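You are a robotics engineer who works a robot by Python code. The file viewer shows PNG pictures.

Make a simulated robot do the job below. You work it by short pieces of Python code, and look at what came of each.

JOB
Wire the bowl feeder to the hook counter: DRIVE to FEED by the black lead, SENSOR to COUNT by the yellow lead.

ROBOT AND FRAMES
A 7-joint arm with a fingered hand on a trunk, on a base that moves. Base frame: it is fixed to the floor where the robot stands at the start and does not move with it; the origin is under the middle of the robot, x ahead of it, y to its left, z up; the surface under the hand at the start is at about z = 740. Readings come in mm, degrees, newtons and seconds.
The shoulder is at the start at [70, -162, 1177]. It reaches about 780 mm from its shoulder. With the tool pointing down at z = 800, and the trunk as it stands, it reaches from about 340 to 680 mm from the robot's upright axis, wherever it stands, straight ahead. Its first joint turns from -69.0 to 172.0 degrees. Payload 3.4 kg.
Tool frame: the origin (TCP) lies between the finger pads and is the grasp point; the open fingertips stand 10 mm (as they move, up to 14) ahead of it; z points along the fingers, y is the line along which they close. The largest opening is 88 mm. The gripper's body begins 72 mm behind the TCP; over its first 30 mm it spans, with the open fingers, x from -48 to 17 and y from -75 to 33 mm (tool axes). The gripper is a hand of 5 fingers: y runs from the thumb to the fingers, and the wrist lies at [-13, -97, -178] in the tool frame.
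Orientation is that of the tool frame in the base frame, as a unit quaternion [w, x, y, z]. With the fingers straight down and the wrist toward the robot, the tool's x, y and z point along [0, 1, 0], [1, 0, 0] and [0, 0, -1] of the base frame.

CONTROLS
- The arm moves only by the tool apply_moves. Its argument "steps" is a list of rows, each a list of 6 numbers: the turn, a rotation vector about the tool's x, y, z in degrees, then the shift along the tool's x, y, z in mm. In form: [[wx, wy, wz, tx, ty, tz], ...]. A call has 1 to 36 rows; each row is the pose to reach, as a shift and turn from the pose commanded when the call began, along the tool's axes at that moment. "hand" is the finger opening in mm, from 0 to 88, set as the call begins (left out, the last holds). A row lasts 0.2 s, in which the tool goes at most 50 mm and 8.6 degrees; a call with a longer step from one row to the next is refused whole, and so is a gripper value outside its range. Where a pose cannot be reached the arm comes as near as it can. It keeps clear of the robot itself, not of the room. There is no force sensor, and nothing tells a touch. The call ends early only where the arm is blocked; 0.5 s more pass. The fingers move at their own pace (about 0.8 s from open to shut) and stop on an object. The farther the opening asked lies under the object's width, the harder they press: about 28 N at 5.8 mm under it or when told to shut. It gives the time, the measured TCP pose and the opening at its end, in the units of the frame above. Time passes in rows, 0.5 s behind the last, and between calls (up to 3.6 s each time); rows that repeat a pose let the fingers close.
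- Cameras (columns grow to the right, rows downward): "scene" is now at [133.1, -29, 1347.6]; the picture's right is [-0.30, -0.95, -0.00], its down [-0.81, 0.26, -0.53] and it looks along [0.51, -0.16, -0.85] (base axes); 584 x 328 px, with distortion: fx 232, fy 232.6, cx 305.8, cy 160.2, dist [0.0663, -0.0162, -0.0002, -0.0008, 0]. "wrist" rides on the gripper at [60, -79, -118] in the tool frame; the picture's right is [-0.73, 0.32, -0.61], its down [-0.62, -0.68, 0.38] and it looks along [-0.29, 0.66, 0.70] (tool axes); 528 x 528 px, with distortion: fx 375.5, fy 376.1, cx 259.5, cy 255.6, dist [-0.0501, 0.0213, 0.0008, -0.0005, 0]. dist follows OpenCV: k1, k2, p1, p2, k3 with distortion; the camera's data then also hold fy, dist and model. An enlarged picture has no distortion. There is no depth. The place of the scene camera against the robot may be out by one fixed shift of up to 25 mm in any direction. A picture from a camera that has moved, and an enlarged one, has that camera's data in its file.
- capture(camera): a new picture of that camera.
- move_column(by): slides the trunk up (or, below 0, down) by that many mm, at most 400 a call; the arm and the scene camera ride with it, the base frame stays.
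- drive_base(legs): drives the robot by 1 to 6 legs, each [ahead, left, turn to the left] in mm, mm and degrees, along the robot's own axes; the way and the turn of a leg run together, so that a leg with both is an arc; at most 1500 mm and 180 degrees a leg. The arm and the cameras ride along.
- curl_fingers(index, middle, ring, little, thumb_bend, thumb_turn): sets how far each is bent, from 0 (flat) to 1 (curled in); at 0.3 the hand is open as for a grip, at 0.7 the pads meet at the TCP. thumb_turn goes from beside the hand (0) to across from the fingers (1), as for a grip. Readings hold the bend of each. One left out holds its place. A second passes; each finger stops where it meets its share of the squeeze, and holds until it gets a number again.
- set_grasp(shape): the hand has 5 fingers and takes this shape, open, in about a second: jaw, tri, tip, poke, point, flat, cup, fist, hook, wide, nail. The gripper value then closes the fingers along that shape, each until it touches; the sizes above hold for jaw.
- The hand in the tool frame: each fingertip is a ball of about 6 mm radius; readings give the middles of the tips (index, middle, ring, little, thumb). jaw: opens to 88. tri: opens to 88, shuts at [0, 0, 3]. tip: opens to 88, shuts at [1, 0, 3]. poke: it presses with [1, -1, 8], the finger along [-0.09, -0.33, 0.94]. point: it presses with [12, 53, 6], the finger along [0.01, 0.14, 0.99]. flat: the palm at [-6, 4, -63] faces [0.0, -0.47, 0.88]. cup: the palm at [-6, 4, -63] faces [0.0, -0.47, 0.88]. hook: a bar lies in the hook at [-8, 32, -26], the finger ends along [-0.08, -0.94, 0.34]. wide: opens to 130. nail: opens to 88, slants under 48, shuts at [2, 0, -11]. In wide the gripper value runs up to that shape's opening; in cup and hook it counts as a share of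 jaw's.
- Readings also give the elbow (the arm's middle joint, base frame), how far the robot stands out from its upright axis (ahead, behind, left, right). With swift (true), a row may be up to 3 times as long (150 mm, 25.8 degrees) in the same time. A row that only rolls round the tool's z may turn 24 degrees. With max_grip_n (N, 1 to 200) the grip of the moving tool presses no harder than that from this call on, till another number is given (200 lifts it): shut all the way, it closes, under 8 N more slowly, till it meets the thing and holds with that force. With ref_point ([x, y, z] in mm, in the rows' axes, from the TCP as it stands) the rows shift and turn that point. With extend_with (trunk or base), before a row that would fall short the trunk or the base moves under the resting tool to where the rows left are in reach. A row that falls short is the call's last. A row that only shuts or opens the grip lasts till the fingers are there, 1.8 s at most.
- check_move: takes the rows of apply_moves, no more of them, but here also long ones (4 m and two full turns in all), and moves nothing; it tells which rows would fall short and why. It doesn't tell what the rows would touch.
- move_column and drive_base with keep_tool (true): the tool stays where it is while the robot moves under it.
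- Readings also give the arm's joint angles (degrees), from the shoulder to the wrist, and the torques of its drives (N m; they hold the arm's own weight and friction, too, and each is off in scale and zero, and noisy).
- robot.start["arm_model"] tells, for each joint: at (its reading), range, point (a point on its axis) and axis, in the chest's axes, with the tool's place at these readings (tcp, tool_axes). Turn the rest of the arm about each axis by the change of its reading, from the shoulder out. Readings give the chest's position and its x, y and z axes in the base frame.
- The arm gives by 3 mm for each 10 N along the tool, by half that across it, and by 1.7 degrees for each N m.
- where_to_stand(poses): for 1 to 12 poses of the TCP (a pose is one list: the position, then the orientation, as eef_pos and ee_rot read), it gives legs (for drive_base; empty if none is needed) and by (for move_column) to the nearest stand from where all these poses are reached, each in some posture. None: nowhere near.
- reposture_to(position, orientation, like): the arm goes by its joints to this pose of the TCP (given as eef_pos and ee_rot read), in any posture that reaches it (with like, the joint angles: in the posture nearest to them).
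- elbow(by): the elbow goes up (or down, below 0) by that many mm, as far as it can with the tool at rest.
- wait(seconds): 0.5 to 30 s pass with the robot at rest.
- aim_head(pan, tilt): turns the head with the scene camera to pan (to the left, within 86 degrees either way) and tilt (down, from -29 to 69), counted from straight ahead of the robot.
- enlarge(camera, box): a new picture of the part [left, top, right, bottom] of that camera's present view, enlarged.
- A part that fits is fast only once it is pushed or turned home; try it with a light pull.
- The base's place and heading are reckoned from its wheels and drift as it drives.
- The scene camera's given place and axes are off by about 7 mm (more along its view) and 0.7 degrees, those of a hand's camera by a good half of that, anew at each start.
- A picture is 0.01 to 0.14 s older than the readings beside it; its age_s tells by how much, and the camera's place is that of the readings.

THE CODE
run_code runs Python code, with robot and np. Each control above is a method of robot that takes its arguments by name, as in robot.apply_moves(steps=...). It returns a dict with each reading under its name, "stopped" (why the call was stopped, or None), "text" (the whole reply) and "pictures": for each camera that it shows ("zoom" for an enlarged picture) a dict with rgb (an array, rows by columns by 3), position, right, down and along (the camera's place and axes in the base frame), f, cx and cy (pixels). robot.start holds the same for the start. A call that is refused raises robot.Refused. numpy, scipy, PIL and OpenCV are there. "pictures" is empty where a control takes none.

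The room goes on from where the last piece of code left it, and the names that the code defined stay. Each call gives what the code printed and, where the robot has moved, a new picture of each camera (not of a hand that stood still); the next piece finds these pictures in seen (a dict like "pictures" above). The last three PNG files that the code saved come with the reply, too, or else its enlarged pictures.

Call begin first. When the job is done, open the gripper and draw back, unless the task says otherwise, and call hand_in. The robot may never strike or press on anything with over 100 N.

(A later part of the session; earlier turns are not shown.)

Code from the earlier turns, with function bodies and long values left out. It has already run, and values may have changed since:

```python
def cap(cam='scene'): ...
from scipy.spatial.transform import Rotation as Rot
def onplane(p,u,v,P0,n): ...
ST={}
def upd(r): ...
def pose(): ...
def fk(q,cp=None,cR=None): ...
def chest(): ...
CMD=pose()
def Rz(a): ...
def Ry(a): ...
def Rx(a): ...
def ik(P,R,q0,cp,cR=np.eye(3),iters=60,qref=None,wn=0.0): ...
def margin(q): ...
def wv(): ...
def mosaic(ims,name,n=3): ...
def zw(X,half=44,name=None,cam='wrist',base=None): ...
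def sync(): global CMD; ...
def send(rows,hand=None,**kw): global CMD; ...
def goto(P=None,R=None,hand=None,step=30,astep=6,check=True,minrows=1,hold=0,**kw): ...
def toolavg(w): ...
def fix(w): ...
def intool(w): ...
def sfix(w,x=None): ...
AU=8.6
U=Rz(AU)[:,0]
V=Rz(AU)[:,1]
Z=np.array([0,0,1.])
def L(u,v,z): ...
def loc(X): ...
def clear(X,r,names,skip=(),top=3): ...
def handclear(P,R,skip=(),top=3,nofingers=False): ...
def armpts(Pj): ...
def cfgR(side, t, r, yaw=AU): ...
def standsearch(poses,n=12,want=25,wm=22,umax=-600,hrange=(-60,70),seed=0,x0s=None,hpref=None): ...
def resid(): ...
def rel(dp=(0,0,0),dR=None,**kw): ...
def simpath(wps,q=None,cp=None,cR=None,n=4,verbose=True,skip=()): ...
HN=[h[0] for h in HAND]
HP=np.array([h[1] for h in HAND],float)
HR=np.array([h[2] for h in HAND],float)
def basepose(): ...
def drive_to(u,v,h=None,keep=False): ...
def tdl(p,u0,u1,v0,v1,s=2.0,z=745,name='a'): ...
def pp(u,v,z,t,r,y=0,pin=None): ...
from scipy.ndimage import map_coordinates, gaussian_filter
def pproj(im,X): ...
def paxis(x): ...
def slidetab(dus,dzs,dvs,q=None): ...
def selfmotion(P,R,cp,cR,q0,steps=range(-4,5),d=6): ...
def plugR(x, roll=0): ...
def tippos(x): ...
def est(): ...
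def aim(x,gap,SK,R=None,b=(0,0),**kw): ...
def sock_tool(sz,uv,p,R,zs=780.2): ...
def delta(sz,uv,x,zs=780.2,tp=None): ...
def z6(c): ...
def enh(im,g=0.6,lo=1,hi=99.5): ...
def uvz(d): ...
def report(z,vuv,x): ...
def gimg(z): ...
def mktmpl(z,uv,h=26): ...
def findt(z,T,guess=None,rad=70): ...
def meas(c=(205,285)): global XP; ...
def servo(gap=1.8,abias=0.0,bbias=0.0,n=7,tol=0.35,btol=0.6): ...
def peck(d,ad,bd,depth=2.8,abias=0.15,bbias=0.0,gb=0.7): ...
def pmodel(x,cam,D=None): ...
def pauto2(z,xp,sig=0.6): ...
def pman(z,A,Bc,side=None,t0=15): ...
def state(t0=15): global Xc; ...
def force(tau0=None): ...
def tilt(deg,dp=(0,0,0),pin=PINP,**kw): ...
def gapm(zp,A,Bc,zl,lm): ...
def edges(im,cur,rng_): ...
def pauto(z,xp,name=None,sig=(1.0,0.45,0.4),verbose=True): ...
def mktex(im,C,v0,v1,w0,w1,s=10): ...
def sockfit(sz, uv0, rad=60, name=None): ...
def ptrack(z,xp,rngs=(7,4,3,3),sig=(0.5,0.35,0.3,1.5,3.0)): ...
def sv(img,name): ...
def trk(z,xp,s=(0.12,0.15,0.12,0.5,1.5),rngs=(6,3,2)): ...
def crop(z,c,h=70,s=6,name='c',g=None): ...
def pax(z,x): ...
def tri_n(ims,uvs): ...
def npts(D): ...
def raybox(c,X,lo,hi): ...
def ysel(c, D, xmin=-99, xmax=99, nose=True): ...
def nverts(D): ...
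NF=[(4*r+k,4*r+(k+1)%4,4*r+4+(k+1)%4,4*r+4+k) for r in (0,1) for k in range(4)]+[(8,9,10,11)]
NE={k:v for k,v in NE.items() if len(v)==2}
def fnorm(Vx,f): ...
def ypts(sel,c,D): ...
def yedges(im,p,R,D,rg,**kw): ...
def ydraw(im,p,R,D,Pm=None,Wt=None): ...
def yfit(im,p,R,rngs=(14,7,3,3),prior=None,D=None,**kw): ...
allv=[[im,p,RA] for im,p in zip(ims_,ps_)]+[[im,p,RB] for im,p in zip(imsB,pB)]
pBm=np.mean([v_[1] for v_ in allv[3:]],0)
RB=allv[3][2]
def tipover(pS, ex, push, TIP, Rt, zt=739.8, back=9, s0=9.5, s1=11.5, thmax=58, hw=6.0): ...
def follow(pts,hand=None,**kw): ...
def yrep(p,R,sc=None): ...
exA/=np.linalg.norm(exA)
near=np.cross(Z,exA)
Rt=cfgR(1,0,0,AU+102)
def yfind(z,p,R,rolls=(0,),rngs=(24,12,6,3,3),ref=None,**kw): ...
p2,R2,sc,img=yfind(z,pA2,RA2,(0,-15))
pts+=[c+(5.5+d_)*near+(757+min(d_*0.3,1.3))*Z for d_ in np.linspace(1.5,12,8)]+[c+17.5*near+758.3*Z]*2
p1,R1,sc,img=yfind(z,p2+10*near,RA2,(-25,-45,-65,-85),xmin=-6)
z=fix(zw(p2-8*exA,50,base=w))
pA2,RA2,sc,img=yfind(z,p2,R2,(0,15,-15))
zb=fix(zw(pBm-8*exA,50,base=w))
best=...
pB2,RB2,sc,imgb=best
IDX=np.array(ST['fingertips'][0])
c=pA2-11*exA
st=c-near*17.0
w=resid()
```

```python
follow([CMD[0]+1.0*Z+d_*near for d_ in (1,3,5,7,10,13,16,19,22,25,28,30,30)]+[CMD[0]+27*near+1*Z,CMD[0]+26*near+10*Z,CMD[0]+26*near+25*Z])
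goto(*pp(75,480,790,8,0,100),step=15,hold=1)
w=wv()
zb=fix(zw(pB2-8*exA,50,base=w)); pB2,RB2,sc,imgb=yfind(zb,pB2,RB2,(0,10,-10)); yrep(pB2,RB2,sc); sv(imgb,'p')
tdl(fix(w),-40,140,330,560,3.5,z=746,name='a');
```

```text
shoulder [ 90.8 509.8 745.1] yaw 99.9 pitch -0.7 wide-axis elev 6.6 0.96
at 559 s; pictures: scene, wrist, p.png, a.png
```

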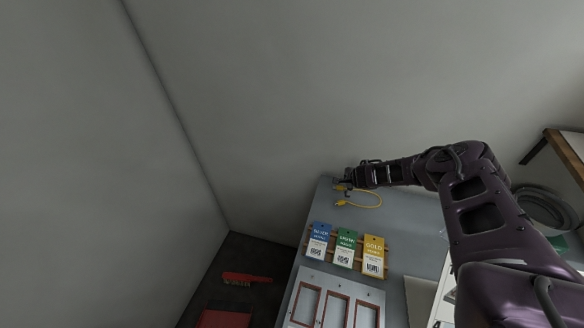

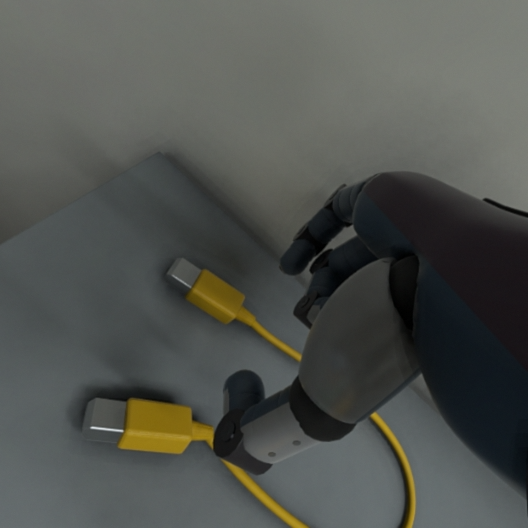

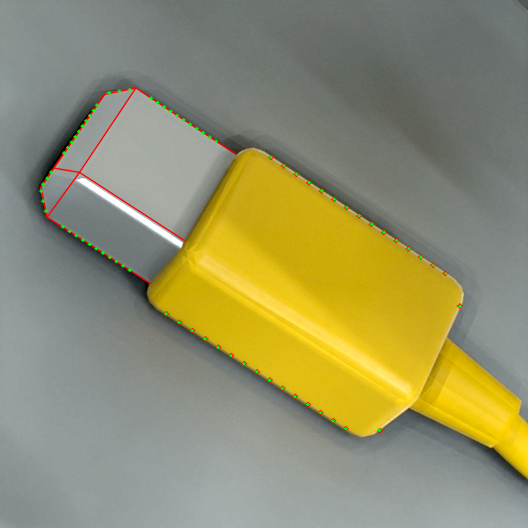

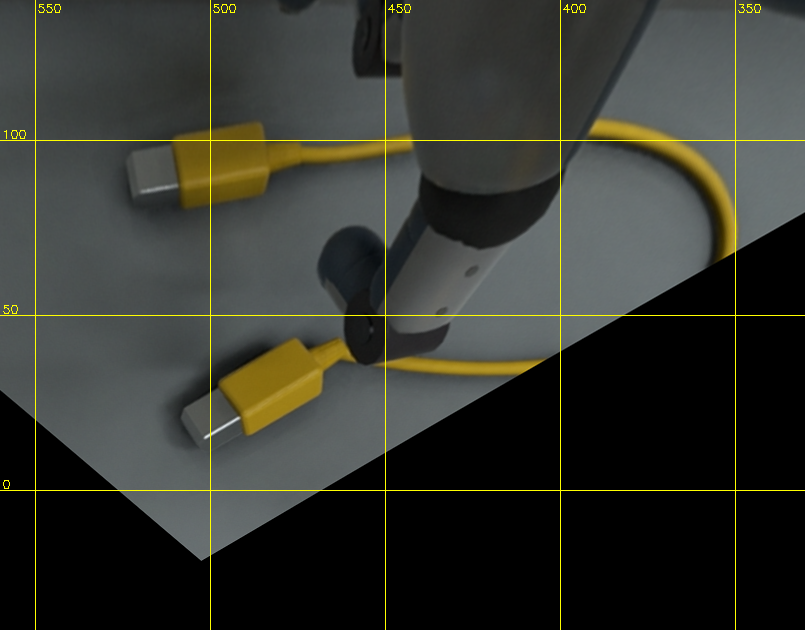

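```python
def Rflat(yaw): 
    ex=Rz(AU+yaw)[:,0]; return np.c_[ex,np.cross(Z,ex),Z]
za=fix(zw(L(30,485,746),58,base=w)); pA2,RA2,sc,img=yfind(za,L(24,493,746),Rflat(122),(0,10,20),rngs=(40,20,10,5,3,3)); yrep(pA2,RA2,sc); sv(img,'p')
PINY=np.array([2.0,-1.5,-11.5])
def pickpose(pS,R,t,back=16,dz=0,r=0):
    ex=R[:,0].copy(); ex[2]=0; ex/=np.linalg.norm(ex); c=pS-back*ex; c[2]=745.8+dz
    Rt=cfgR(1,t,r,np.degrees(np.arctan2(ex[1],ex[0]))); return c-Rt@PINY,Rt
for pS,R in ((pA2,RA2),(pB2,RB2)):
    for t in (16,20):
        simpath([pickpose(pS,R,t,dz=30),pickpose(pS,R,t)],skip=('table',)); P,Rt=pickpose(pS,R,t); X=P+HP@Rt.T; h=X[:,2]-HR-739.8
        print({n:round(float(min(h[k] for k in range(len(HN)) if HN[k]==n)),1) for n in set(HN)})
```

```text
shoulder [ 22.1 494.2 750. ] yaw 120.4 pitch 0.4 wide-axis elev 38.2 0.71
[496.4 885.4 764.2] e 0.0 mg 29 [  58.9   60.3 -112.1   63.2   21.2    2.6  100.6] (60.5, 'poster', 'fore') self 157
[496.4 885.4 734.2] e 0.0 mg 37 [  51.7   55.6 -106.4   54.2   21.3    6.2   99. ] (41.1, 'poster', 'fore') self 150
{'index': -1.8, 'palm': 43.4, 'thumb': -2.6, 'ring': 1.2, 'little': 5.3, 'wrist': 116.9, 'cam': 109.9, 'mid2': 7.3, 'flange': 51.0, 'stalk': 113.5}
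[495.9 886.1 764.3] e 0.0 mg 29 [  57.1   60.  -110.8   60.    22.8    8.3  101. ] (56.9, 'poster', 'fore') self 156
[495.9 886.1 734.3] e 0.0 mg 38 [  50.7   54.7 -106.7   50.3   24.    12.4   99.2] (36.5, 'poster', 'upper') self 148
{'index': -1.8, 'palm': 39.6, 'thumb': -2.6, 'ring': -0.7, 'little': 2.4, 'wrist': 112.3, 'cam': 111.5, 'mid2': 6.3, 'flange': 48.2, 'stalk': 111.8}
[557.6 908.1 764.2] e 0.0 mg 24 [  64.1   49.4 -123.1   47.5   42.7   -3.4  105. ] (29.0, 'wall', 'index') self 152
[557.6 908.1 734.2] e 0.0 mg 17 [  59.2   41.7 -129.8   33.9   46.9    4.1  109.7] (29.0, 'wall', 'index') self 140
{'index': -1.8, 'palm': 43.4, 'thumb': -2.6, 'ring': 1.2, 'little': 5.3, 'wrist': 116.9, 'cam': 109.9, 'mid2': 7.3, 'flange': 51.0, 'stalk': 113.5}
[557.3 908.9 764.3] e 0.0 mg 27 [  61.7   49.9 -119.9   45.6   40.1    1.   108. ] (28.9, 'wall', 'index') self 151
[557.3 908.9 734.3] e 0.0 mg 21 [  56.3   41.8 -125.6   30.5   42.5    8.9  113.9] (28.9, 'wall', 'index') self 138
{'index': -1.8, 'palm': 39.6, 'thumb': -2.6, 'ring': -0.7, 'little': 2.4, 'wrist': 112.3, 'cam': 111.5, 'mid2': 6.3, 'flange': 48.2, 'stalk': 111.8}
at 559 s; pictures: p.png
```

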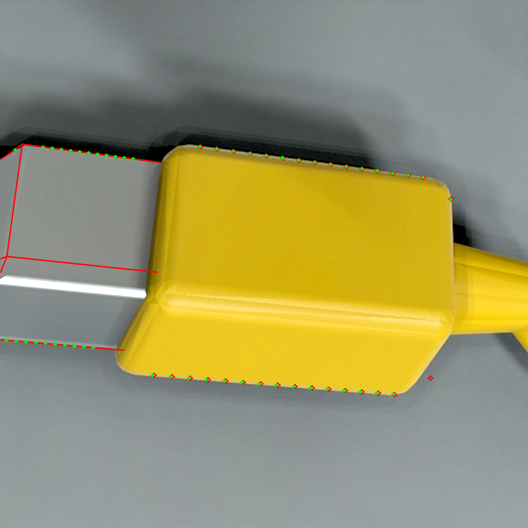

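```python
P,Rt=pickpose(pB2,RB2,17,dz=16)
send([[0]*6]*3,hand=25)
goto(P+14*Z-4*U,Rt,step=12); goto(P,Rt,step=6,hold=1); print(ST['joint angles'],ST['fingertips'])
w=resid(); zb=fix(zw(pB2-4*exA,50,base=w)); p1,R1,sc,imgb=yfind(zb,pB2,RB2,(0,-5),xmin=-12); yrep(p1,R1,sc); sv(imgb,'p')
p,R=toolavg(w); print('pinch rel plug',Rflat(100).T@(p+R@PINY-p1))
```

```text
[61.2, 47.0, -123.1, 42.4, 42.0, 0.0, 107.4] [[1.7, 18.8, -10.5], [-7.2, -2.3, -39.2], [-20.7, -6.1, -45.9], [-30.7, -7.5, -50.9], [0.7, -18.6, -11.8]]
meas-cmd [-0.77, -1.38, -0.29] [-0.17, -0.03, 0.13] w 24.8
shoulder [ 90.4 510.1 746.4] yaw 100.4 pitch 0.3 wide-axis elev 11.4 0.93
pinch rel plug [-17.3   0.8  15.2]
at 564 s; pictures: scene, wrist, p.png
```

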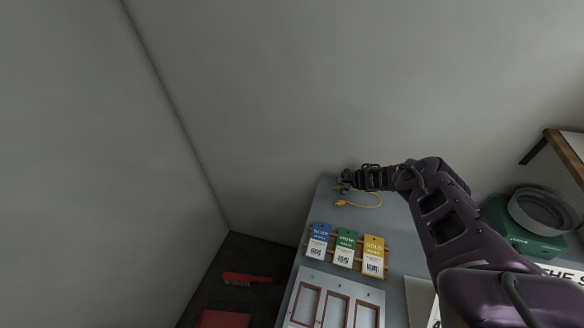

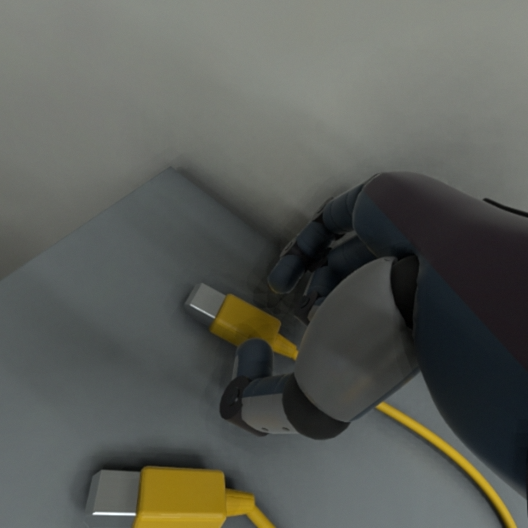

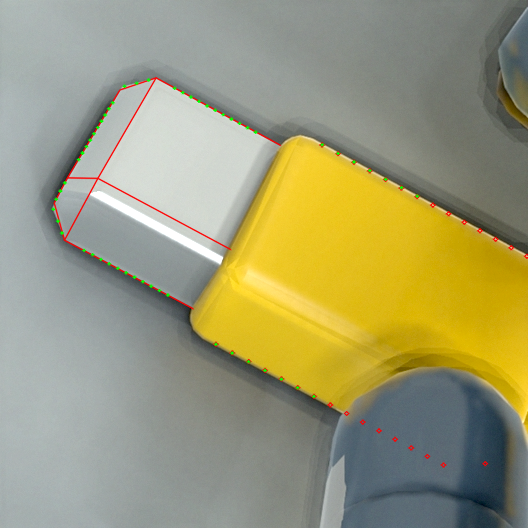

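```python
_ysel0=ysel
def ysel(c,D,xmin=-99,xmax=99,nose=True):
    out=_ysel0(c,D,xmin,xmax,nose)
    if nose:
        Vx=nverts(D)
        for k in range(4):
            f1,f2=NE[(k,k+4)]
            if all(np.dot(fnorm(Vx,NF[f]),c-Vx[NF[f][0]])>0 for f in (f1,f2)):
                for s in np.linspace(0.2,0.9,10):
                    if xmin<=s*D['Ln']<=xmax: out.append(('n',(k,k+4),s,'r'))
    return out
def yedges(im,p,R,D,rg,**kw):
    c=R.T@(im['position']-p); sel=ysel(c,D,**kw); X,T=ypts(sel,c,D)
    uv=pproj(im,p+X@R.T); t=pproj(im,p+(X+0.1*T)@R.T)-uv; t/=np.linalg.norm(t,axis=1)[:,None]; n=np.c_[-t[:,1],t[:,0]]
    isb=np.array([o[0]=='b' for o in sel]); isr=np.array([len(o)==4 for o in sel]); cc=np.where(isb[:,None],pproj(im,p+R@np.array([-D['Lb']/2,0,0])),pproj(im,p+R@np.array([6,0,0.])))
    n*=np.sign(((uv-cc)*n).sum(1))[:,None]
    n[isr]*=np.sign(n[isr,1])[:,None]
    if '_y2' not in im:
        f=im['rgb'].astype(float); im['_g']=gaussian_filter(np.log(f.mean(2)+10),0.9); im['_y2']=gaussian_filter(((f[...,0]+f[...,1])/2-f[...,2])/((f[...,0]+f[...,1])/2+25)*120,0.9)
    s=np.arange(-rg,rg+0.01,0.25); q=uv[:,None,None,:]+t[:,None,None,:]*np.array([-3,0,3])[None,:,None,None]+n[:,None,None,:]*s[None,None,:,None]
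    smp=lambda g: map_coordinates(g,[q[...,1],q[...,0]],order=1,mode='nearest').mean(1)
    G=np.gradient(smp(im['_g']),axis=1)*4/0.04
    gy=np.maximum(-np.gradient(smp(im['_y2']),axis=1),0)*4/8; gg=np.where(isr[:,None],np.maximum(-G,0),np.abs(G))
    gr=np.where(isb[:,None],gy,gg)*np.exp(-0.5*(s/(rg*0.9))**2); i=gr.argmax(1)
    H,W=im['rgb'].shape[:2]; inside=(uv[:,0]>3)&(uv[:,0]<W-3)&(uv[:,1]>3)&(uv[:,1]<H-3)
    return sel,uv+(s[i]-1.2*isr)[:,None]*n,n,np.minimum(gr[np.arange(len(i)),i],1)*inside
for im,p_,R_ in allv:
    o=yfit(im,p_,R_,rngs=(6,3,3)); yrep(*o[:3])
p1,R1,sc,imgb=yfind(zb,p1,Rflat(100),(0,5),xmin=-12); yrep(p1,R1,sc)
pA2,RA2,sc,img=yfind(za,pA2,Rflat(121),(0,10,20)); yrep(pA2,RA2,sc); mosaic([imgb,img],'m',2)
print('pinch rel plug',Rflat(100).T@(p+R@PINY-p1))
```

```text
shoulder [ 64.6 504.6 747.3] yaw 99.1 pitch -0.1 wide-axis elev 90.2 0.94
shoulder [ 66.4 505.4 747.4] yaw 99.0 pitch -0.2 wide-axis elev 90.7 0.92
shoulder [ 65.  505.  746.9] yaw 98.7 pitch -0.8 wide-axis elev 90.1 0.9
shoulder [104.4 511.5 746.6] yaw 99.8 pitch -0.9 wide-axis elev 89.9 0.98
shoulder [105.7 512.3 747.5] yaw 99.3 pitch -1.0 wide-axis elev 90.4 0.97
shoulder [104.5 511.7 746.6] yaw 99.5 pitch -1.1 wide-axis elev 89.7 0.98
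shoulder [ 90.9 510.2 745.4] yaw 99.6 pitch -0.5 wide-axis elev 1.6 0.91
shoulder [ 22.5 494.2 747. ] yaw 119.8 pitch -2.8 wide-axis elev 23.5 0.71
pinch rel plug [-17.3   1.3  16.1]
at 564 s; pictures: m.png
```

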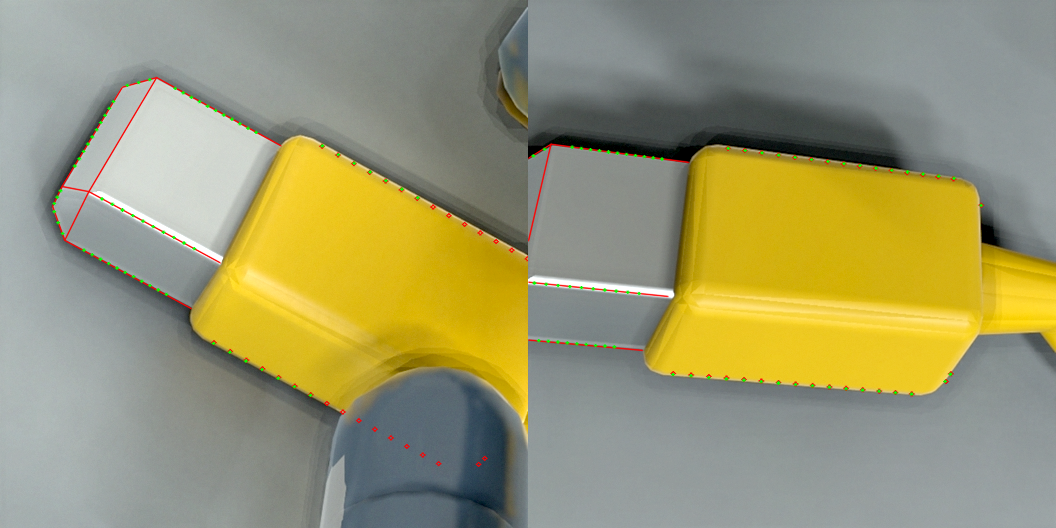

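```python
Rf=Rflat(100)
rel(Rf@np.array([1.0,-0.7,-8]),step=4); rel(Rf@np.array([0,0,-8.3]),step=3,hold=1)
w=resid(); zb=fix(zw(p1-4*exA,50,base=w)); p2,R2,sc,imgb=yfind(zb,p1,R1,(0,),xmin=-9); yrep(p2,R2,sc); sv(imgb,'p')
p,R=toolavg(w); print('pinch rel plug',Rf.T@(p+R@PINY-p2),ST['fingertips'])
```

```text
lag [-2.7 -0.5  1.9] 0.1 None
meas-cmd [-1.81, -0.42, 1.41] [-0.06, -0.04, 0.15] w 25.5
shoulder [ 90.9 510.5 745.5] yaw 99.8 pitch -0.3 wide-axis elev 1.5 0.93
pinch rel plug [-15.4   1.4   1.4] [[2.3, 19.3, -11.3], [-7.2, -2.3, -39.2], [-20.7, -6.1, -45.9], [-30.7, -7.5, -50.9], [0.7, -18.6, -11.8]]
at 566 s; pictures: scene, wrist, p.png
```

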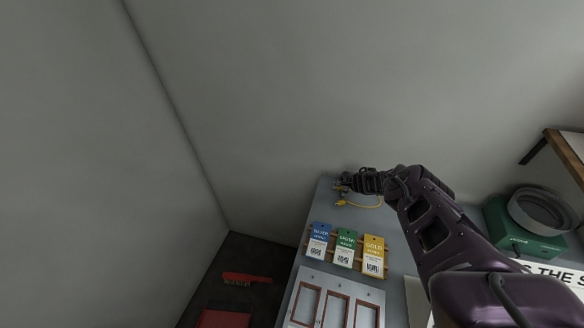

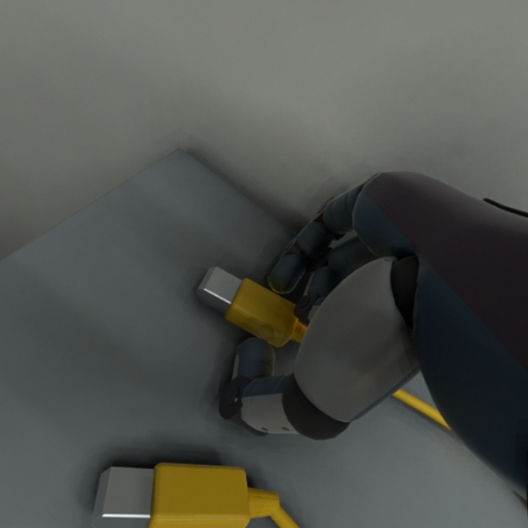

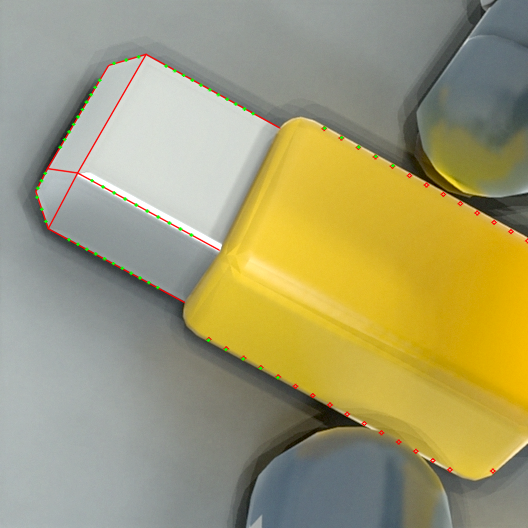

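```python
p0=CMD[0].copy(); follow([p0+3*Z,p0+3*Z+Rf@np.array([-3,0,0]),p0+Rf@np.array([-3,0,0])+0.3*Z,p0+Rf@np.array([-3,0,0])+0.3*Z])
send([[0]*6]*6,hand=0,max_grip_n=5); print(ST['gripper_width'],ST['fingertips'])
send([[0]*6]*3,hand=0,max_grip_n=16); print(ST['gripper_width'],ST['fingertips'])
rel(12*Z,step=4,hold=1); print(ST['gripper_width'],ST['fingertips'])
HC=(228,288)
def yhand(xp,half=50,c=HC,rngs=(16,8,4,3),**kw):
    z=zw(c,half,base={'rgb':np.zeros((528,528,3))}); zi=intool(z)
    p,R,sc,img=yfit(zi,xp[0],xp[1],rngs=rngs,xmin=-12,**kw); yinfo((p,R),sc); return (p,R),z,img
def yinfo(x,sc=None):
    p,R=x; a=R[:,0]; t=np.degrees(np.arctan2(a[2],a[0])); yw=np.degrees(np.arcsin(a[1])); ro=np.degrees(np.arctan2(-(R[:,2]@np.array([0,1,0.])),-(R[:,1]@np.array([0,1,0.]))))
    s=(PINY-p)@a
    print('in hand: shoulder',p.round(1),'t %.1f yaw(to index) %.1f roll(left up) %.1f'%(t,yw,-ro),'pinch rel',(R.T@(PINY-p)).round(1),'' if sc is None else round(sc,2))
Rt0=Rt.T@Rflat(100); XY=(PINY+Rt0@np.array([18.4,0,-1.0]),Rt0)
XY,z,img=yhand(XY,rngs=(30,16,8,4,3)); sv(img,'p')
```

```text
11.2 [[3.7, 9.9, -9.9], [-6.8, -2.5, -45.8], [-21.5, -5.1, -51.3], [-30.4, -5.9, -56.3], [2.5, -14.1, -11.8]]
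10.6 [[3.7, 9.9, -9.9], [-7.2, -1.6, -48.2], [-21.2, -3.8, -54.1], [-31.1, -5.5, -57.9], [2.5, -14.1, -11.8]]
10.5 [[3.7, 9.9, -9.9], [-6.7, -1.5, -49.4], [-20.7, -4.1, -55.3], [-30.8, -4.8, -59.2], [2.5, -14.1, -11.8]]
in hand: shoulder [19.5 -1.6 -4.6] t 17.8 yaw(to index) -1.8 roll(left up) 2.9 pinch rel [-18.7   0.6   1.2] 0.96
at 571 s; pictures: scene, wrist, p.png
```

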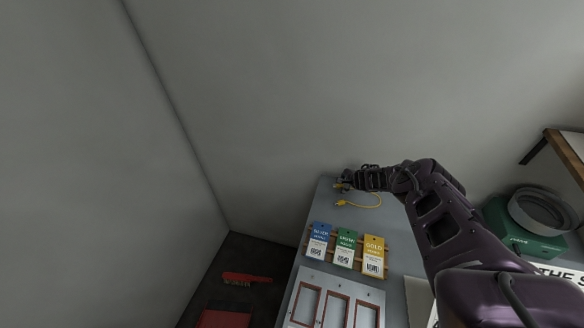

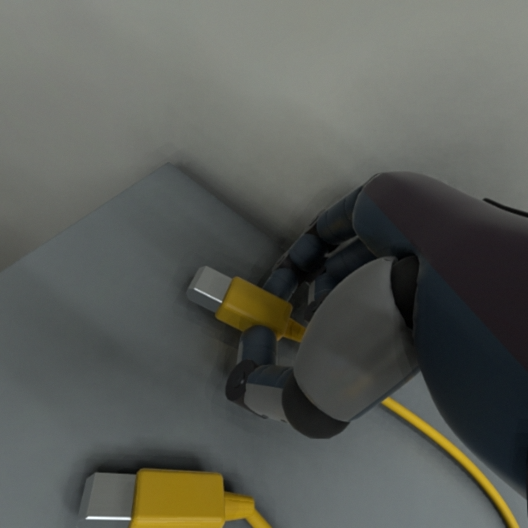

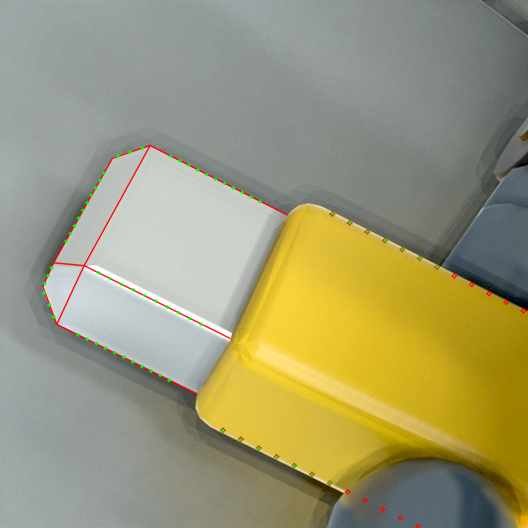

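```python
def py(u,v,z,t,r,y): return pp(u,v,z,t,r,y,pin=PINY)
print(basepose(),ST['chest position'],ST['joint angles'],ST['trunk travel left (down, up)'])
q=simpath([py(70,480,830,25,0,100),py(40,470,900,50,0,95),py(20,470,940,75,0,90)],n=6)
cp,cR=chest(); cp2=cp+200*Z
q2=simpath([py(0,470,1180,80,0,85),py(-60,470,1230,80,0,80),py(-120,470,1230,80,0,75),py(-160,470,1230,80,0,75)],q=q,cp=cp2,cR=cR,n=6)
```

```text
(np.float64(-604.4763052513981), np.float64(419.1483231246766), np.float64(44.86585849393992)) [-122.4, 728.0, 1230.1] [60.9, 45.5, -125.4, 39.8, 43.3, 1.7, 108.4] [-716.0, 224.0]
[535.8 892.4 818.7] e 0.0 mg 29 [  62.1   65.5 -106.3   68.7   35.5   -7.1  102.9] (21.1, 'table', 'thumb') self 162
[506.9 882.3 891.1] e 0.0 mg 48 [ 12.4  75.  -43.7  83.6  24.5   1.  115. ] (45.1, 'poster', 'fore') self 156
[487.4 882.4 935.1] e 0.0 mg 51 [-15.3  62.   -6.3  87.2  29.2  12.1 111.7] (-17.2, 'poster', 'fore') self 136
[ 468.5  879.7 1176. ] e 0.0 mg 41 [-24.5  53.4  10.9 100.4  30.    1.8 107.6] (106.0, 'wall', 'index') self 120
[ 410.1  870.6 1226. ] e 0.0 mg 20 [-32.1  39.7  25.7 124.   24.8 -18.6 105.8] (133.9, 'wall', 'index') self 90
[ 351.7  861.5 1226. ] e 0.0 mg 7 [-35.3  24.3  26.2 137.3  15.3 -26.7 103.6] (188.5, 'poster', 'fore') self 49
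[ 312.2  855.5 1226. ] e 0.0 mg 1 [-40.3  18.3  24.8 143.3  12.1 -26.  101.9] (203.3, 'poster', 'fore') self 32
at 571 s; pictures: none, as the robot has not moved
```

```python
q=simpath([py(70,485,830,25,0,100),py(55,490,930,35,0,95)],n=6)
cp2=cp+210*Z
for wp in ([py(40,500,1180,55,0,85),py(10,530,1230,70,0,70),py(-50,560,1230,75,0,65),py(-110,600,1230,75,0,65)],
           [py(40,500,1180,55,0,85),py(10,530,1230,70,0,60),py(-50,560,1230,75,0,50),py(-110,600,1230,75,0,50)]):
    q2=simpath(wp,q=q,cp=cp2,cR=cR,n=6); print()
print(loc(fk(q2,cp2,cR)[2][1]))
```

```text
[535.1 897.3 818.7] e 0.0 mg 28 [  62.4   64.9 -106.4   68.6   35.5   -7.5  103.1] (21.1, 'table', 'thumb') self 162
[519.4 901.8 919.4] e 0.0 mg 42 [  70.5   78.4 -101.9   89.3   38.9  -15.6  105.2] (54.7, 'wall', 'index') self 166
[ 503.7  912.7 1171.8] e 0.0 mg 4 [ 40.6  82.8 -71.6  99.2 -12.5 -18.5 168.1] (69.7, 'wall', 'index') self 163
[ 472.1  939.1 1224.2] e 0.0 mg 0 [  6.1  74.8 -30.4 115.5 -16.2 -45.5 172. ] (89.1, 'wall', 'index') self 156
[ 409.2  959.9 1225.1] e 0.0 mg 0 [  5.7  63.6 -32.6 125.9 -24.8 -63.7 169. ] (128.8, 'wall', 'index') self 142
[ 343.9  990.5 1225.1] e 0.0 mg 5 [  9.6  51.8 -38.9 132.  -29.7 -75.5 159. ] (177.3, 'poster', 'upper') self 123

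[ 503.7  912.7 1171.8] e 0.0 mg 4 [ 40.6  82.8 -71.6  99.2 -12.5 -18.5 168.1] (69.7, 'wall', 'index') self 163
[ 473.7  938.4 1224.2] e 0.0 mg 0 [ 15.9  71.9 -40.2 118.2 -14.8 -61.5 172. ] (89.6, 'wall', 'index') self 155
[ 411.6  958.4 1225.1] e 0.0 mg 0 [  6.8  47.6 -27.8 125.8 -29.7 -80.3 156.8] (133.5, 'wall', 'index') self 114
[ 346.3  989.  1225.1] e 0.0 mg 0 [  3.3  26.6 -24.7 129.5 -42.5 -81.  140. ] (134.4, 'poster', 'upper') self 60

[-442.6  355.5 1440. ]
at 571 s; pictures: none, as the robot has not moved
```

```python
for wp in ([py(35,520,1170,50,0,105),py(0,570,1220,65,0,112),py(-60,620,1230,72,0,118),py(-120,660,1230,75,0,120)],
           [py(35,520,1170,50,0,100),py(0,570,1220,65,0,103),py(-60,630,1230,72,0,106),py(-120,680,1230,75,0,108)]):
    q2=simpath(wp,q=q,cp=cp2,cR=cR,n=6); print()
```

```text
[ 493.2  930.8 1161.1] e 0.0 mg 17 [  92.4   76.3 -130.5   86.5   53.3    9.1   99.5] (70.3, 'wall', 'index') self 167
[ 449.1  976.6 1213.3] e 0.0 mg 15 [  95.4   74.5 -131.5   89.9   53.4   20.2  106.5] (87.7, 'wall', 'palm') self 168
[ 381.  1017.2 1224.5] e 0.0 mg 17 [  87.4   71.8 -122.7   97.7   65.8   21.3   93.9] (119.0, 'wall', 'palm') self 168
[ 315.2 1047.8 1225.1] e 0.0 mg 26 [  77.7   68.7 -112.7  107.    92.9   19.9   64.3] (173.9, 'wall', 'palm') self 166

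[ 493.8  931.  1161.1] e 0.0 mg 46 [ 59.5  79.7 -89.7  90.4  32.7  -2.  115.1] (70.3, 'wall', 'index') self 165
[ 450.6  977.  1213.3] e 0.0 mg 46 [ 30.7  77.  -52.8  97.6  29.5  -0.6 120.3] (92.2, 'wall', 'index') self 161
[ 381.5 1027.9 1224.5] e 0.0 mg 37 [ 17.7  65.7 -34.6 106.5  23.3  -9.6 120.2] (129.8, 'wall', 'palm') self 150
[ 314.2 1068.5 1225.1] e 0.0 mg 31 [ 15.7  53.9 -31.6 113.3  16.3 -19.5 119.1] (186.8, 'wall', 'palm') self 132
at 571 s; pictures: none, as the robot has not moved
```

```python
def path(wps,hand=None,step=25,astep=5,hold=0,**kw):
    rows=[]; pa,Ra=CMD; p0,R0=CMD
    for P,R in wps:
        dv=Rot.from_matrix(Ra.T@R).as_rotvec(); n=int(np.ceil(max(np.linalg.norm(P-pa)/step,np.degrees(np.linalg.norm(dv))/astep,1)))
        for s in np.linspace(0,1,n+1)[1:]:
            Ps=pa+(P-pa)*s; Rs=Ra@Rot.from_rotvec(dv*s).as_matrix()
            rows.append([float(x) for x in np.r_[np.degrees(Rot.from_matrix(R0.T@Rs).as_rotvec()),R0.T@(Ps-p0)]])
        pa,Ra=np.array(P),R
    rows+=[rows[-1]]*hold
    w_=robot.check_move(steps=rows).get('would fall short')
    if w_: raise Exception('CHECK: '+str(w_))
    return send(rows,hand,**kw)
path([py(70,485,830,25,0,100),py(50,490,930,40,0,100)],hand=0,max_grip_n=22,step=18,astep=4)
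print(ST['joint angles'],ST['chest position'],ST['gripper_width'])
XY,z,img=yhand(XY); sv(img,'p')
```

```text
[75.8, 78.4, -110.9, 86.6, 46.8, -4.1, 98.2] [-121.5, 728.3, 1230.6] 9.2
in hand: shoulder [19.6 -1.7 -5. ] t 16.8 yaw(to index) -0.7 roll(left up) 2.2 pinch rel [-18.7   0.1   1.1] 0.79
at 575 s; pictures: scene, wrist, p.png
```

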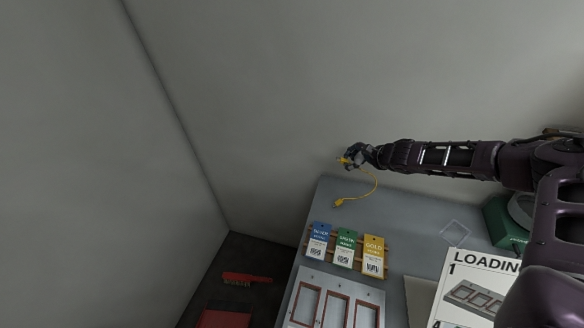

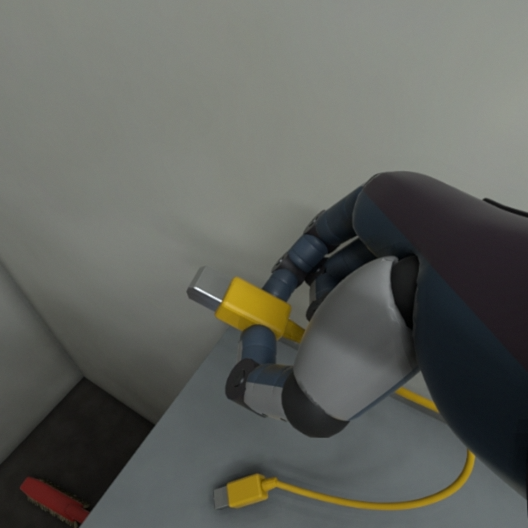

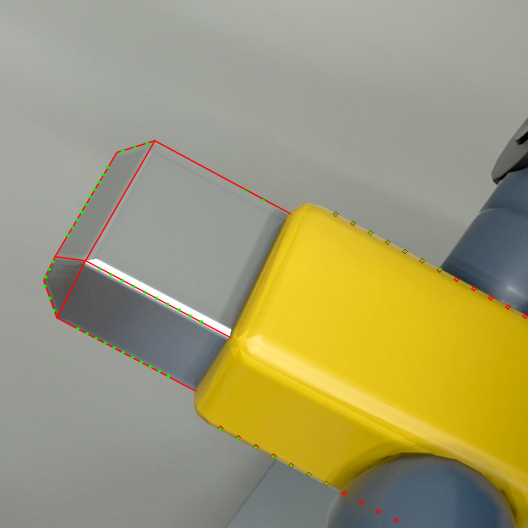

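```python
upd(robot.move_column(by=205)); sync(); print(loc(CMD[0]),ST['chest position'])
XY1,z,img1=yhand(XY)
path([py(35,520,1170,52,0,102),py(0,570,1220,66,0,106),py(-60,630,1230,76,0,110),py(-110,670,1230,82,0,112)],step=18,astep=4)
print(ST['joint angles'],ST['chest position'],ST['gripper_width'])
XY2,z,img=yhand(XY1); mosaic([img1,img],'m',2)
upd(robot.aim_head(pan=-10,tilt=35))
```

```text
[  51.5  496.9 1123.1] [-121.5, 728.0, 1432.5]
in hand: shoulder [19.7 -1.7 -5.4] t 16.0 yaw(to index) -0.5 roll(left up) 2.1 pinch rel [-18.7  -0.    1. ] 0.78
lag [-2.8  1.8  3.1] 0.5 None
[9.8, 49.1, -20.7, 108.8, 58.3, -12.5, 76.2] [-123.6, 729.2, 1432.8] 9.2
in hand: shoulder [19.7 -1.3 -4.3] t 16.9 yaw(to index) 1.0 roll(left up) 0.9 pinch rel [-19.1  -0.1   1.8] 0.83
at 585 s; pictures: scene, wrist, m.png
```

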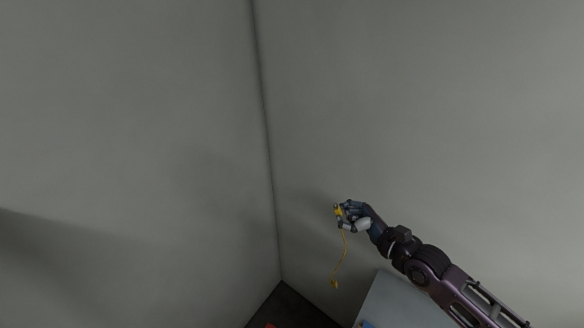

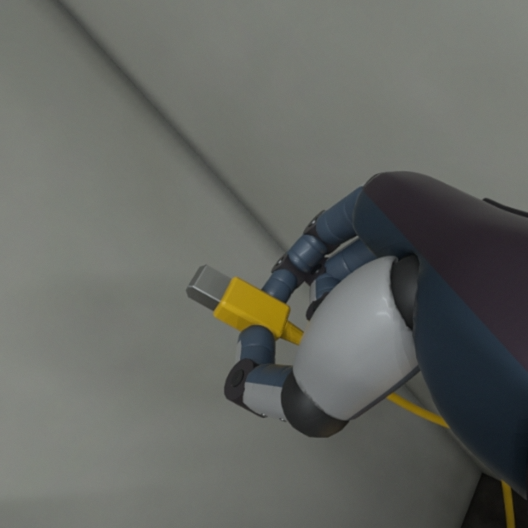

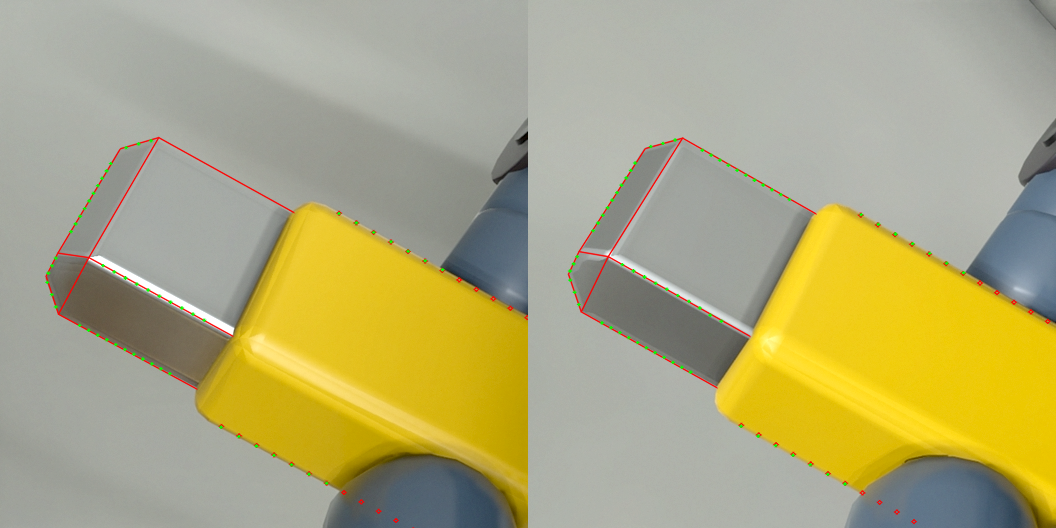

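```python
s=sfix(cap()); zs=zw((336,262),40,cam='scene',base=s,name='s')
pin=pose()[0]+pose()[1]@PINY
print('hanging end',loc(onplane(s,335,285,pin,Rz(AU+35)[:,0])),'elbow',loc(np.array(ST['elbow'])))
slidetab([0,-120,-245],[0],[0,-100,-200,-400,-600,-800,-1000])
```

```text
hanging end [-102.7  658.6  911.9] elbow [-242.   238.4 1231.1]
dz 0 du 0 167p 168p 170p 113b  66b  66b  66b
dz 0 du -120 214p 203p 196p 185p 171b 171b 171b
dz 0 du -245 289p 267p 252p 220p 229p 242p 278s
at 588 s; pictures: s.png
```

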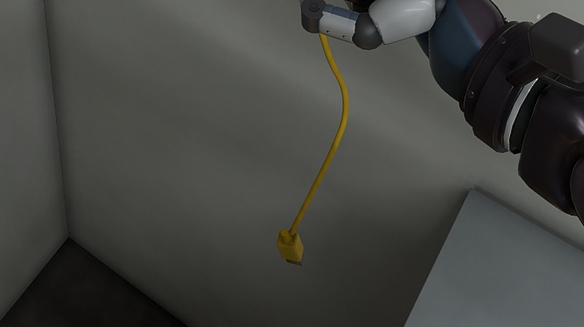

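```python
drive_to(-862,380)
upd(robot.aim_head(pan=-86,tilt=55))
s=sfix(cap()); tdl(s,-1300,-300,-1100,300,0.7,z=0,name='a');
XY,z,img=yhand(XY2)
```

```text
base [-866.2  377.4   45.3] tcp [-378.   642.3 1230. ] [9.8, 49.2, -20.7, 108.7, 58.3, -12.4, 76.2]
in hand: shoulder [19.5 -1.9 -4.2] t 17.1 yaw(to index) -1.2 roll(left up) 1.9 pinch rel [-18.9   0.1   1.9] 0.83
at 598 s; pictures: scene, wrist, a.png
```

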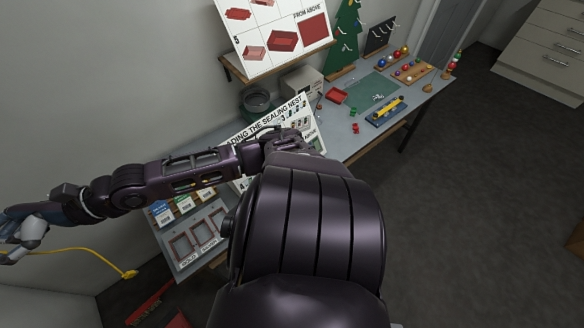

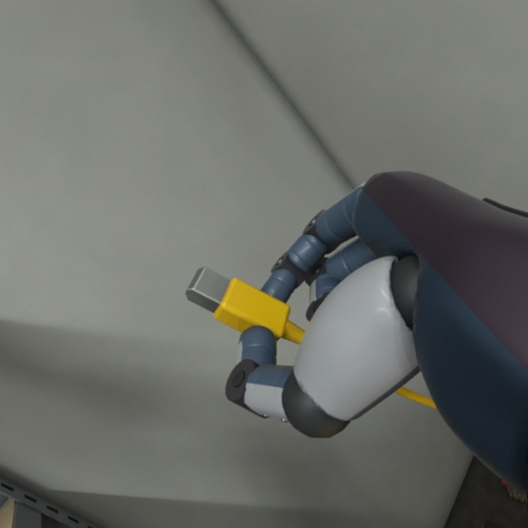

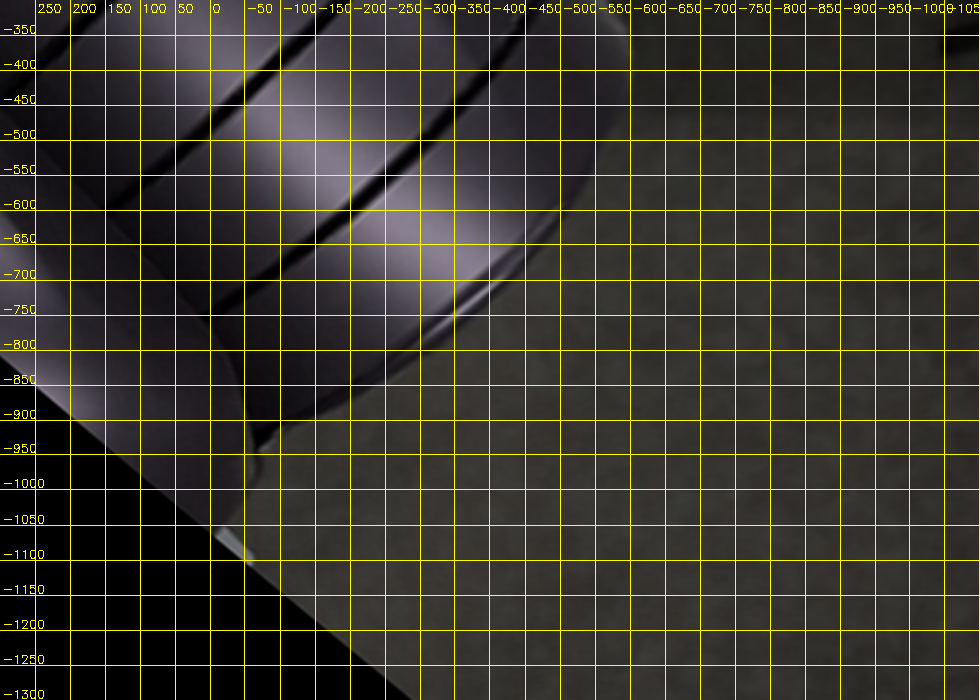

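```python
upd(robot.aim_head(pan=-25,tilt=50))
drive_to(-866,-380)
XY,z,img=yhand(XY)
cp,cR=chest()
# target: plug pointing to the wall, hand moderately tilted
for a in [(-330,-420,1170,30,0,0),(-330,-380,1170,30,0,20),(-330,-330,1190,35,0,50),(-340,-280,1200,45,0,80),(-350,-220,1210,55,0,100)]:
    P,R=py(*a); q,e=ik(P,R,[70,70,-112,100,-130,60,-20],cp,cR); print(a,q.round(),round(e,4),round(margin(q)))
```

```text
base [-843.6 -389.4   45.7] tcp [-357.5 -118.9 1229. ] [9.8, 49.1, -20.7, 108.7, 58.3, -12.4, 76.2]
in hand: shoulder [20.2 -2.3 -7.2] t 28.9 yaw(to index) 10.7 roll(left up) -8.4 pinch rel [-17.6  -3.4  -5.6] 0.53
(-330, -420, 1170, 30, 0, 0) [ 110.   65. -147.  117. -116.   81.   23.] 0.3631 0
(-330, -380, 1170, 30, 0, 20) [ 112.   68. -147.  124. -129.   81.   11.] 0.2851 0
(-330, -330, 1190, 35, 0, 50) [ 114.   76. -147.  136. -156.   81.   -8.] 0.1161 0
(-340, -280, 1200, 45, 0, 80) [ -12.   38.   11.  137. -164.   73.  -88.] 0.0002 0
(-350, -220, 1210, 55, 0, 100) [  -4.   70.  -16.  128. -163.   37.  -60.] 0.0001 1
at 608 s; pictures: scene, wrist, 1009_zoom.png
```

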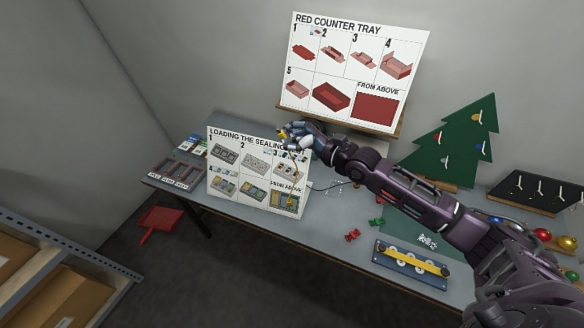

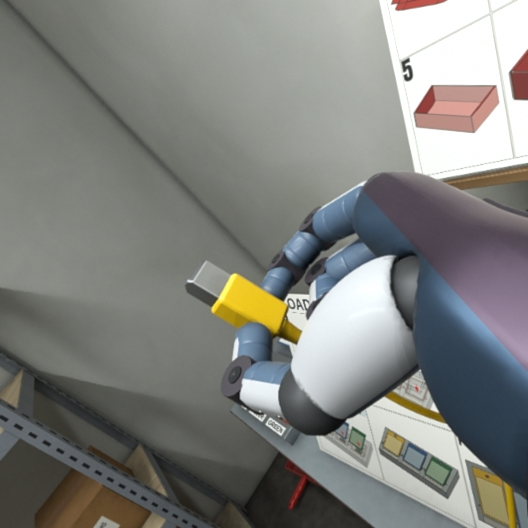

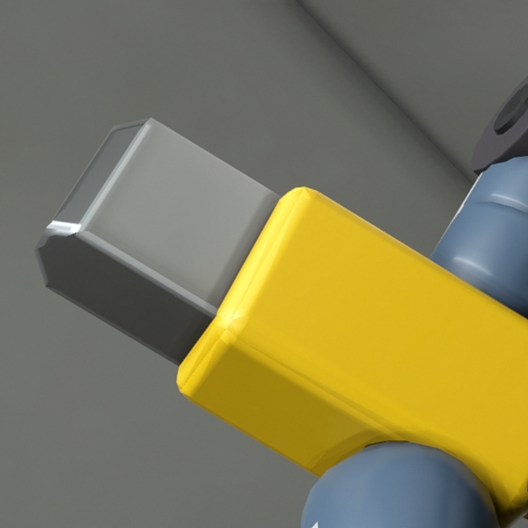

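```python
def yhand2(xp,z=None,half=50,starts=None,rngs=(24,12,6,3,3)):
    if z is None: z=zw(HC,half,base={'rgb':np.zeros((528,528,3))})
    zi=intool(z); best=None; pin=xp[0]-18.7*xp[1][:,0]
    for dt,dy,dr in starts or [(0,0,0),(-6,0,0),(6,0,0),(0,5,0),(0,-5,0),(-6,-4,0),(0,0,8),(0,0,-8)]:
        R=xp[1]@Rz(-dy)@Ry(dt)@Rx(dr); o=yfit(zi,pin+18.7*R[:,0],R,rngs=rngs,xmin=-12)
        if best is None or o[2]>best[2]: best=o
    yinfo(best[:2],best[2]); return (best[0],best[1]),z,best[3]
print(ST['fingertips'],ST['gripper_width'])
XY,z,img=yhand2(XY2,z); sv(img,'p')
```

```text
[[3.9, 8.5, -10.1], [-6.8, -1.1, -49.3], [-20.7, -4.1, -55.3], [-30.8, -4.8, -59.2], [4.1, -12.9, -11.0]] 8.6
in hand: shoulder [20.8 -0.7 -4.7] t 19.7 yaw(to index) 4.9 roll(left up) 2.6 pinch rel [-20.   -0.9   0.1] 0.86
at 608 s; pictures: p.png
```

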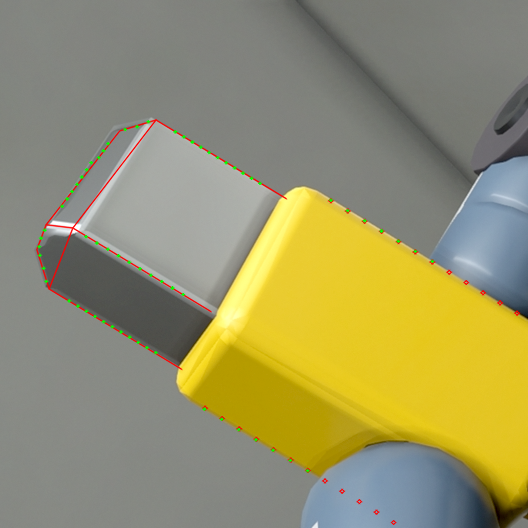

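```python
q0=np.array(ST['joint angles']); qf=q0.copy(); qf[4]-=180; qf[5]*=-1; qf[6]-=180
P0,R0=pose(); qf,e=ik(P0,R0,qf,cp,cR); print(qf,e,loc(P0+R0@PINY))
for s_ in np.linspace(0,1,5):
    p_,R_,Pj,_,_=fk(q0+(qf-q0)*s_,cp,cR); print(loc(p_).round(),np.degrees(Rot.from_matrix(R0.T@R_).magnitude()).round(1))
WP=[py(-320,-190,1225,65,5,100),py(-280,-300,1210,50,12,75),py(-240,-430,1195,40,20,45),py(-215,-530,1180,32,25,15),py(-210,-560,1175,30,25,0)]
q=simpath(WP,q=qf,n=6)
```

```text
[  10.1   49.3  -21.2  108.4 -121.2   12.  -103.9] 5.388924660681241e-06 [-354.6 -129.8 1232.5]
[-358. -119. 1230.] 0.2
[-319. -129. 1214.] 90.0
[-292. -138. 1251.] 179.9
[-328. -128. 1279.] 89.9
[-357. -119. 1229.] 0.0
[ 247.8  177.6 1218.2] e 0.0 mg 25 [   0.9   49.1   -2.7  118.2 -138.7   40.4  -90.2] (242.0, 'poster', 'little') self 119
[ 306.4   73.  1201. ] e 0.0 mg 17 [ -12.2   53.    14.3  124.9 -146.5   64.3  -74.4] (228.1, 'shelf', 'index') self 123
[ 366.8  -51.2 1185. ] e 0.0 mg 1 [ -22.5   52.2   32.8  119.9 -144.    80.4  -65.3] (200.7, 'shelf', 'index') self 121
[ 407.4 -147.5 1169.6] e 0.0 mg 0 [ -40.7   63.3   42.4  108.7 -135.7   81.   -41.4] (202.9, 'shelf', 'index') self 139
[ 417.5 -177.3 1164.4] e 0.0 mg 0 [ -51.1   69.8   45.5  104.7 -131.9   81.   -25.3] (217.2, 'shelf', 'thumb') self 147
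at 608 s; pictures: none, as the robot has not moved
```

```python
psC=[py(-22,-252,780,18,0,0),py(-70,-252,800,20,0,0)]
x0s=[]
for h,v_,cz in [(0,-200,1300),(15,-250,1300),(25,-250,1350),(-15,-200,1250),(10,-400,1350),(30,-350,1380)]:
    for q0_ in ([80,40,-120,50,65,-55,150],[20,50,-40,50,10,-60,150]):
        q,e=ik(*psC[0],q0_,L(-620,v_,cz),Rz(AU+h)); x0s.append(np.r_[-6.2,v_/100,h/30,cz/100,np.tile(q,2)/30])
out=standsearch(psC,x0s=x0s,umax=-592)
```

```text
46.5 base [-595.9   99.4 1128.2] head 9 q [  84.8   54.6 -124.2   81.    50.7  -68.7  153.3] mg 6 [(11.1, 'poster', 'fore'), (64.1, 'shelf', 'fore')] elb [-271.9 -252.4 1095.2]
46.9 base [-615.6   75.5 1126.5] head 8 q [  85.1   47.3 -124.7   75.7   54.4  -68.8  152.6] mg 6 [(11.2, 'poster', 'fore'), (65.2, 'shelf', 'fore')] elb [-274.6 -252.7 1091.8]
47.3 base [-610.9   65.6 1122.9] head 0 q [  85.7   35.4 -125.4   71.8   57.1  -69.3  151.8] mg 6 [(11.3, 'poster', 'fore'), (66.5, 'shelf', 'fore')] elb [-277.8 -253.7 1087.4]
47.3 base [-598.9   69.4 1119.5] head -5 q [  86.3   30.3 -125.7   71.8   57.5  -69.6  151.5] mg 6 [(11.5, 'poster', 'fore'), (66.9, 'shelf', 'fore')] elb [-278.7 -254.4 1085.8]
at 608 s; pictures: none, as the robot has not moved
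```

```python
def jinfo(qa,qb,n=10):
    for s_ in np.linspace(0,1,n+1):
        p_,R_,Pj,_,_=fk(qa+(qb-qa)*s_,cp,cR); g=R_.T@-Z; a=R_@XY[1][:,0]
        print(round(s_,1),loc(p_+R_@PINY).round(),'g(tool)',g.round(2).tolist(),'plug yaw %.0f pitch %.0f'%(np.degrees(np.arctan2(a@V,a@U)),np.degrees(np.arcsin(a[2]))),min(handclear(p_,R_,top=1)[0],clear(*armpts(Pj),top=1)[0]))
WA=[py(-290,-200,1220,55,-5,105),py(-240,-300,1200,25,-12,105)]
qa=simpath(WA,n=6)
for qg in ([78,67,-108,106,22,-62,111],[40,70,-60,106,22,-62,111]):
    qa2,e=ik(*WA[-1],qg,cp,cR); print(qa2,e)
Pb,Rb=py(-215,-540,1175,25,25,0)
for qg in ([78,83,-113,91,-117,65,-21],):
    qb,e=ik(Pb,Rb,qg,cp,cR); print(qb,e,margin(qb))
jinfo(qa,qb)
```

```text
[ 279.8  171.3 1211.9] e 0.0 mg 32 [  5.2  58.2  -9.6 112.2  44.1 -33.5  79.5] (234.6, 'poster', 'little') self 137
[ 347.8   75.8 1189.3] e 0.0 mg 31 [ -7.2  74.2  -3.1 113.3  35.1 -42.3  77.3] (197.6, 'big', 'index') self 154
[  82.2   87.3 -105.6  113.3   23.3  -33.   104. ] 0.00019316958546403788
[ 37.9  87.  -59.5 113.3  25.5 -34.1  99.9] 0.00011115243797963198
[  87.8  100.3 -105.9  104.1 -119.8   72.1  -18.9] 6.733452755174199e-06 8.875246881306168
0.0 [-240. -300. 1200.] g(tool) [-0.41, -0.21, 0.89] plug yaw 101 pitch 6 (197.6, 'big', 'index')
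0.1 [-224. -273. 1236.] g(tool) [-0.12, -0.51, 0.85] plug yaw 117 pitch -8 (206.1, 'big', 'little')
0.2 [-224. -251. 1267.] g(tool) [0.29, -0.62, 0.73] plug yaw 128 pitch -28 (228.7, 'big', 'little')
0.3 [-234. -237. 1285.] g(tool) [0.67, -0.49, 0.56] plug yaw 134 pitch -51 (240.1, 'big', 'thumb')
0.4 [-247. -236. 1287.] g(tool) [0.91, -0.16, 0.38] plug yaw 134 pitch -75 (248.2, 'big', 'thumb')
0.5 [-256. -250. 1274.] g(tool) [0.93, 0.25, 0.26] plug yaw -21 pitch -80 (251.5, 'big', 'thumb')
0.6 [-258. -280. 1250.] g(tool) [0.74, 0.62, 0.24] plug yaw -26 pitch -56 (246.7, 'big', 'thumb')
0.7 [-251. -328. 1222.] g(tool) [0.42, 0.85, 0.32] plug yaw -23 pitch -35 (233.9, 'big', 'thumb')
0.8 [-238. -391. 1197.] g(tool) [0.07, 0.88, 0.48] plug yaw -19 pitch -17 (209.3, 'shelf', 'index')
0.9 [-224. -464. 1180.] g(tool) [-0.22, 0.71, 0.66] plug yaw -13 pitch -5 (198.0, 'shelf', 'index')
1.0 [-215. -540. 1175.] g(tool) [-0.38, 0.42, 0.82] plug yaw -7 pitch 3 (213.6, 'shelf', 'thumb')
at 608 s; pictures: none, as the robot has not moved
```

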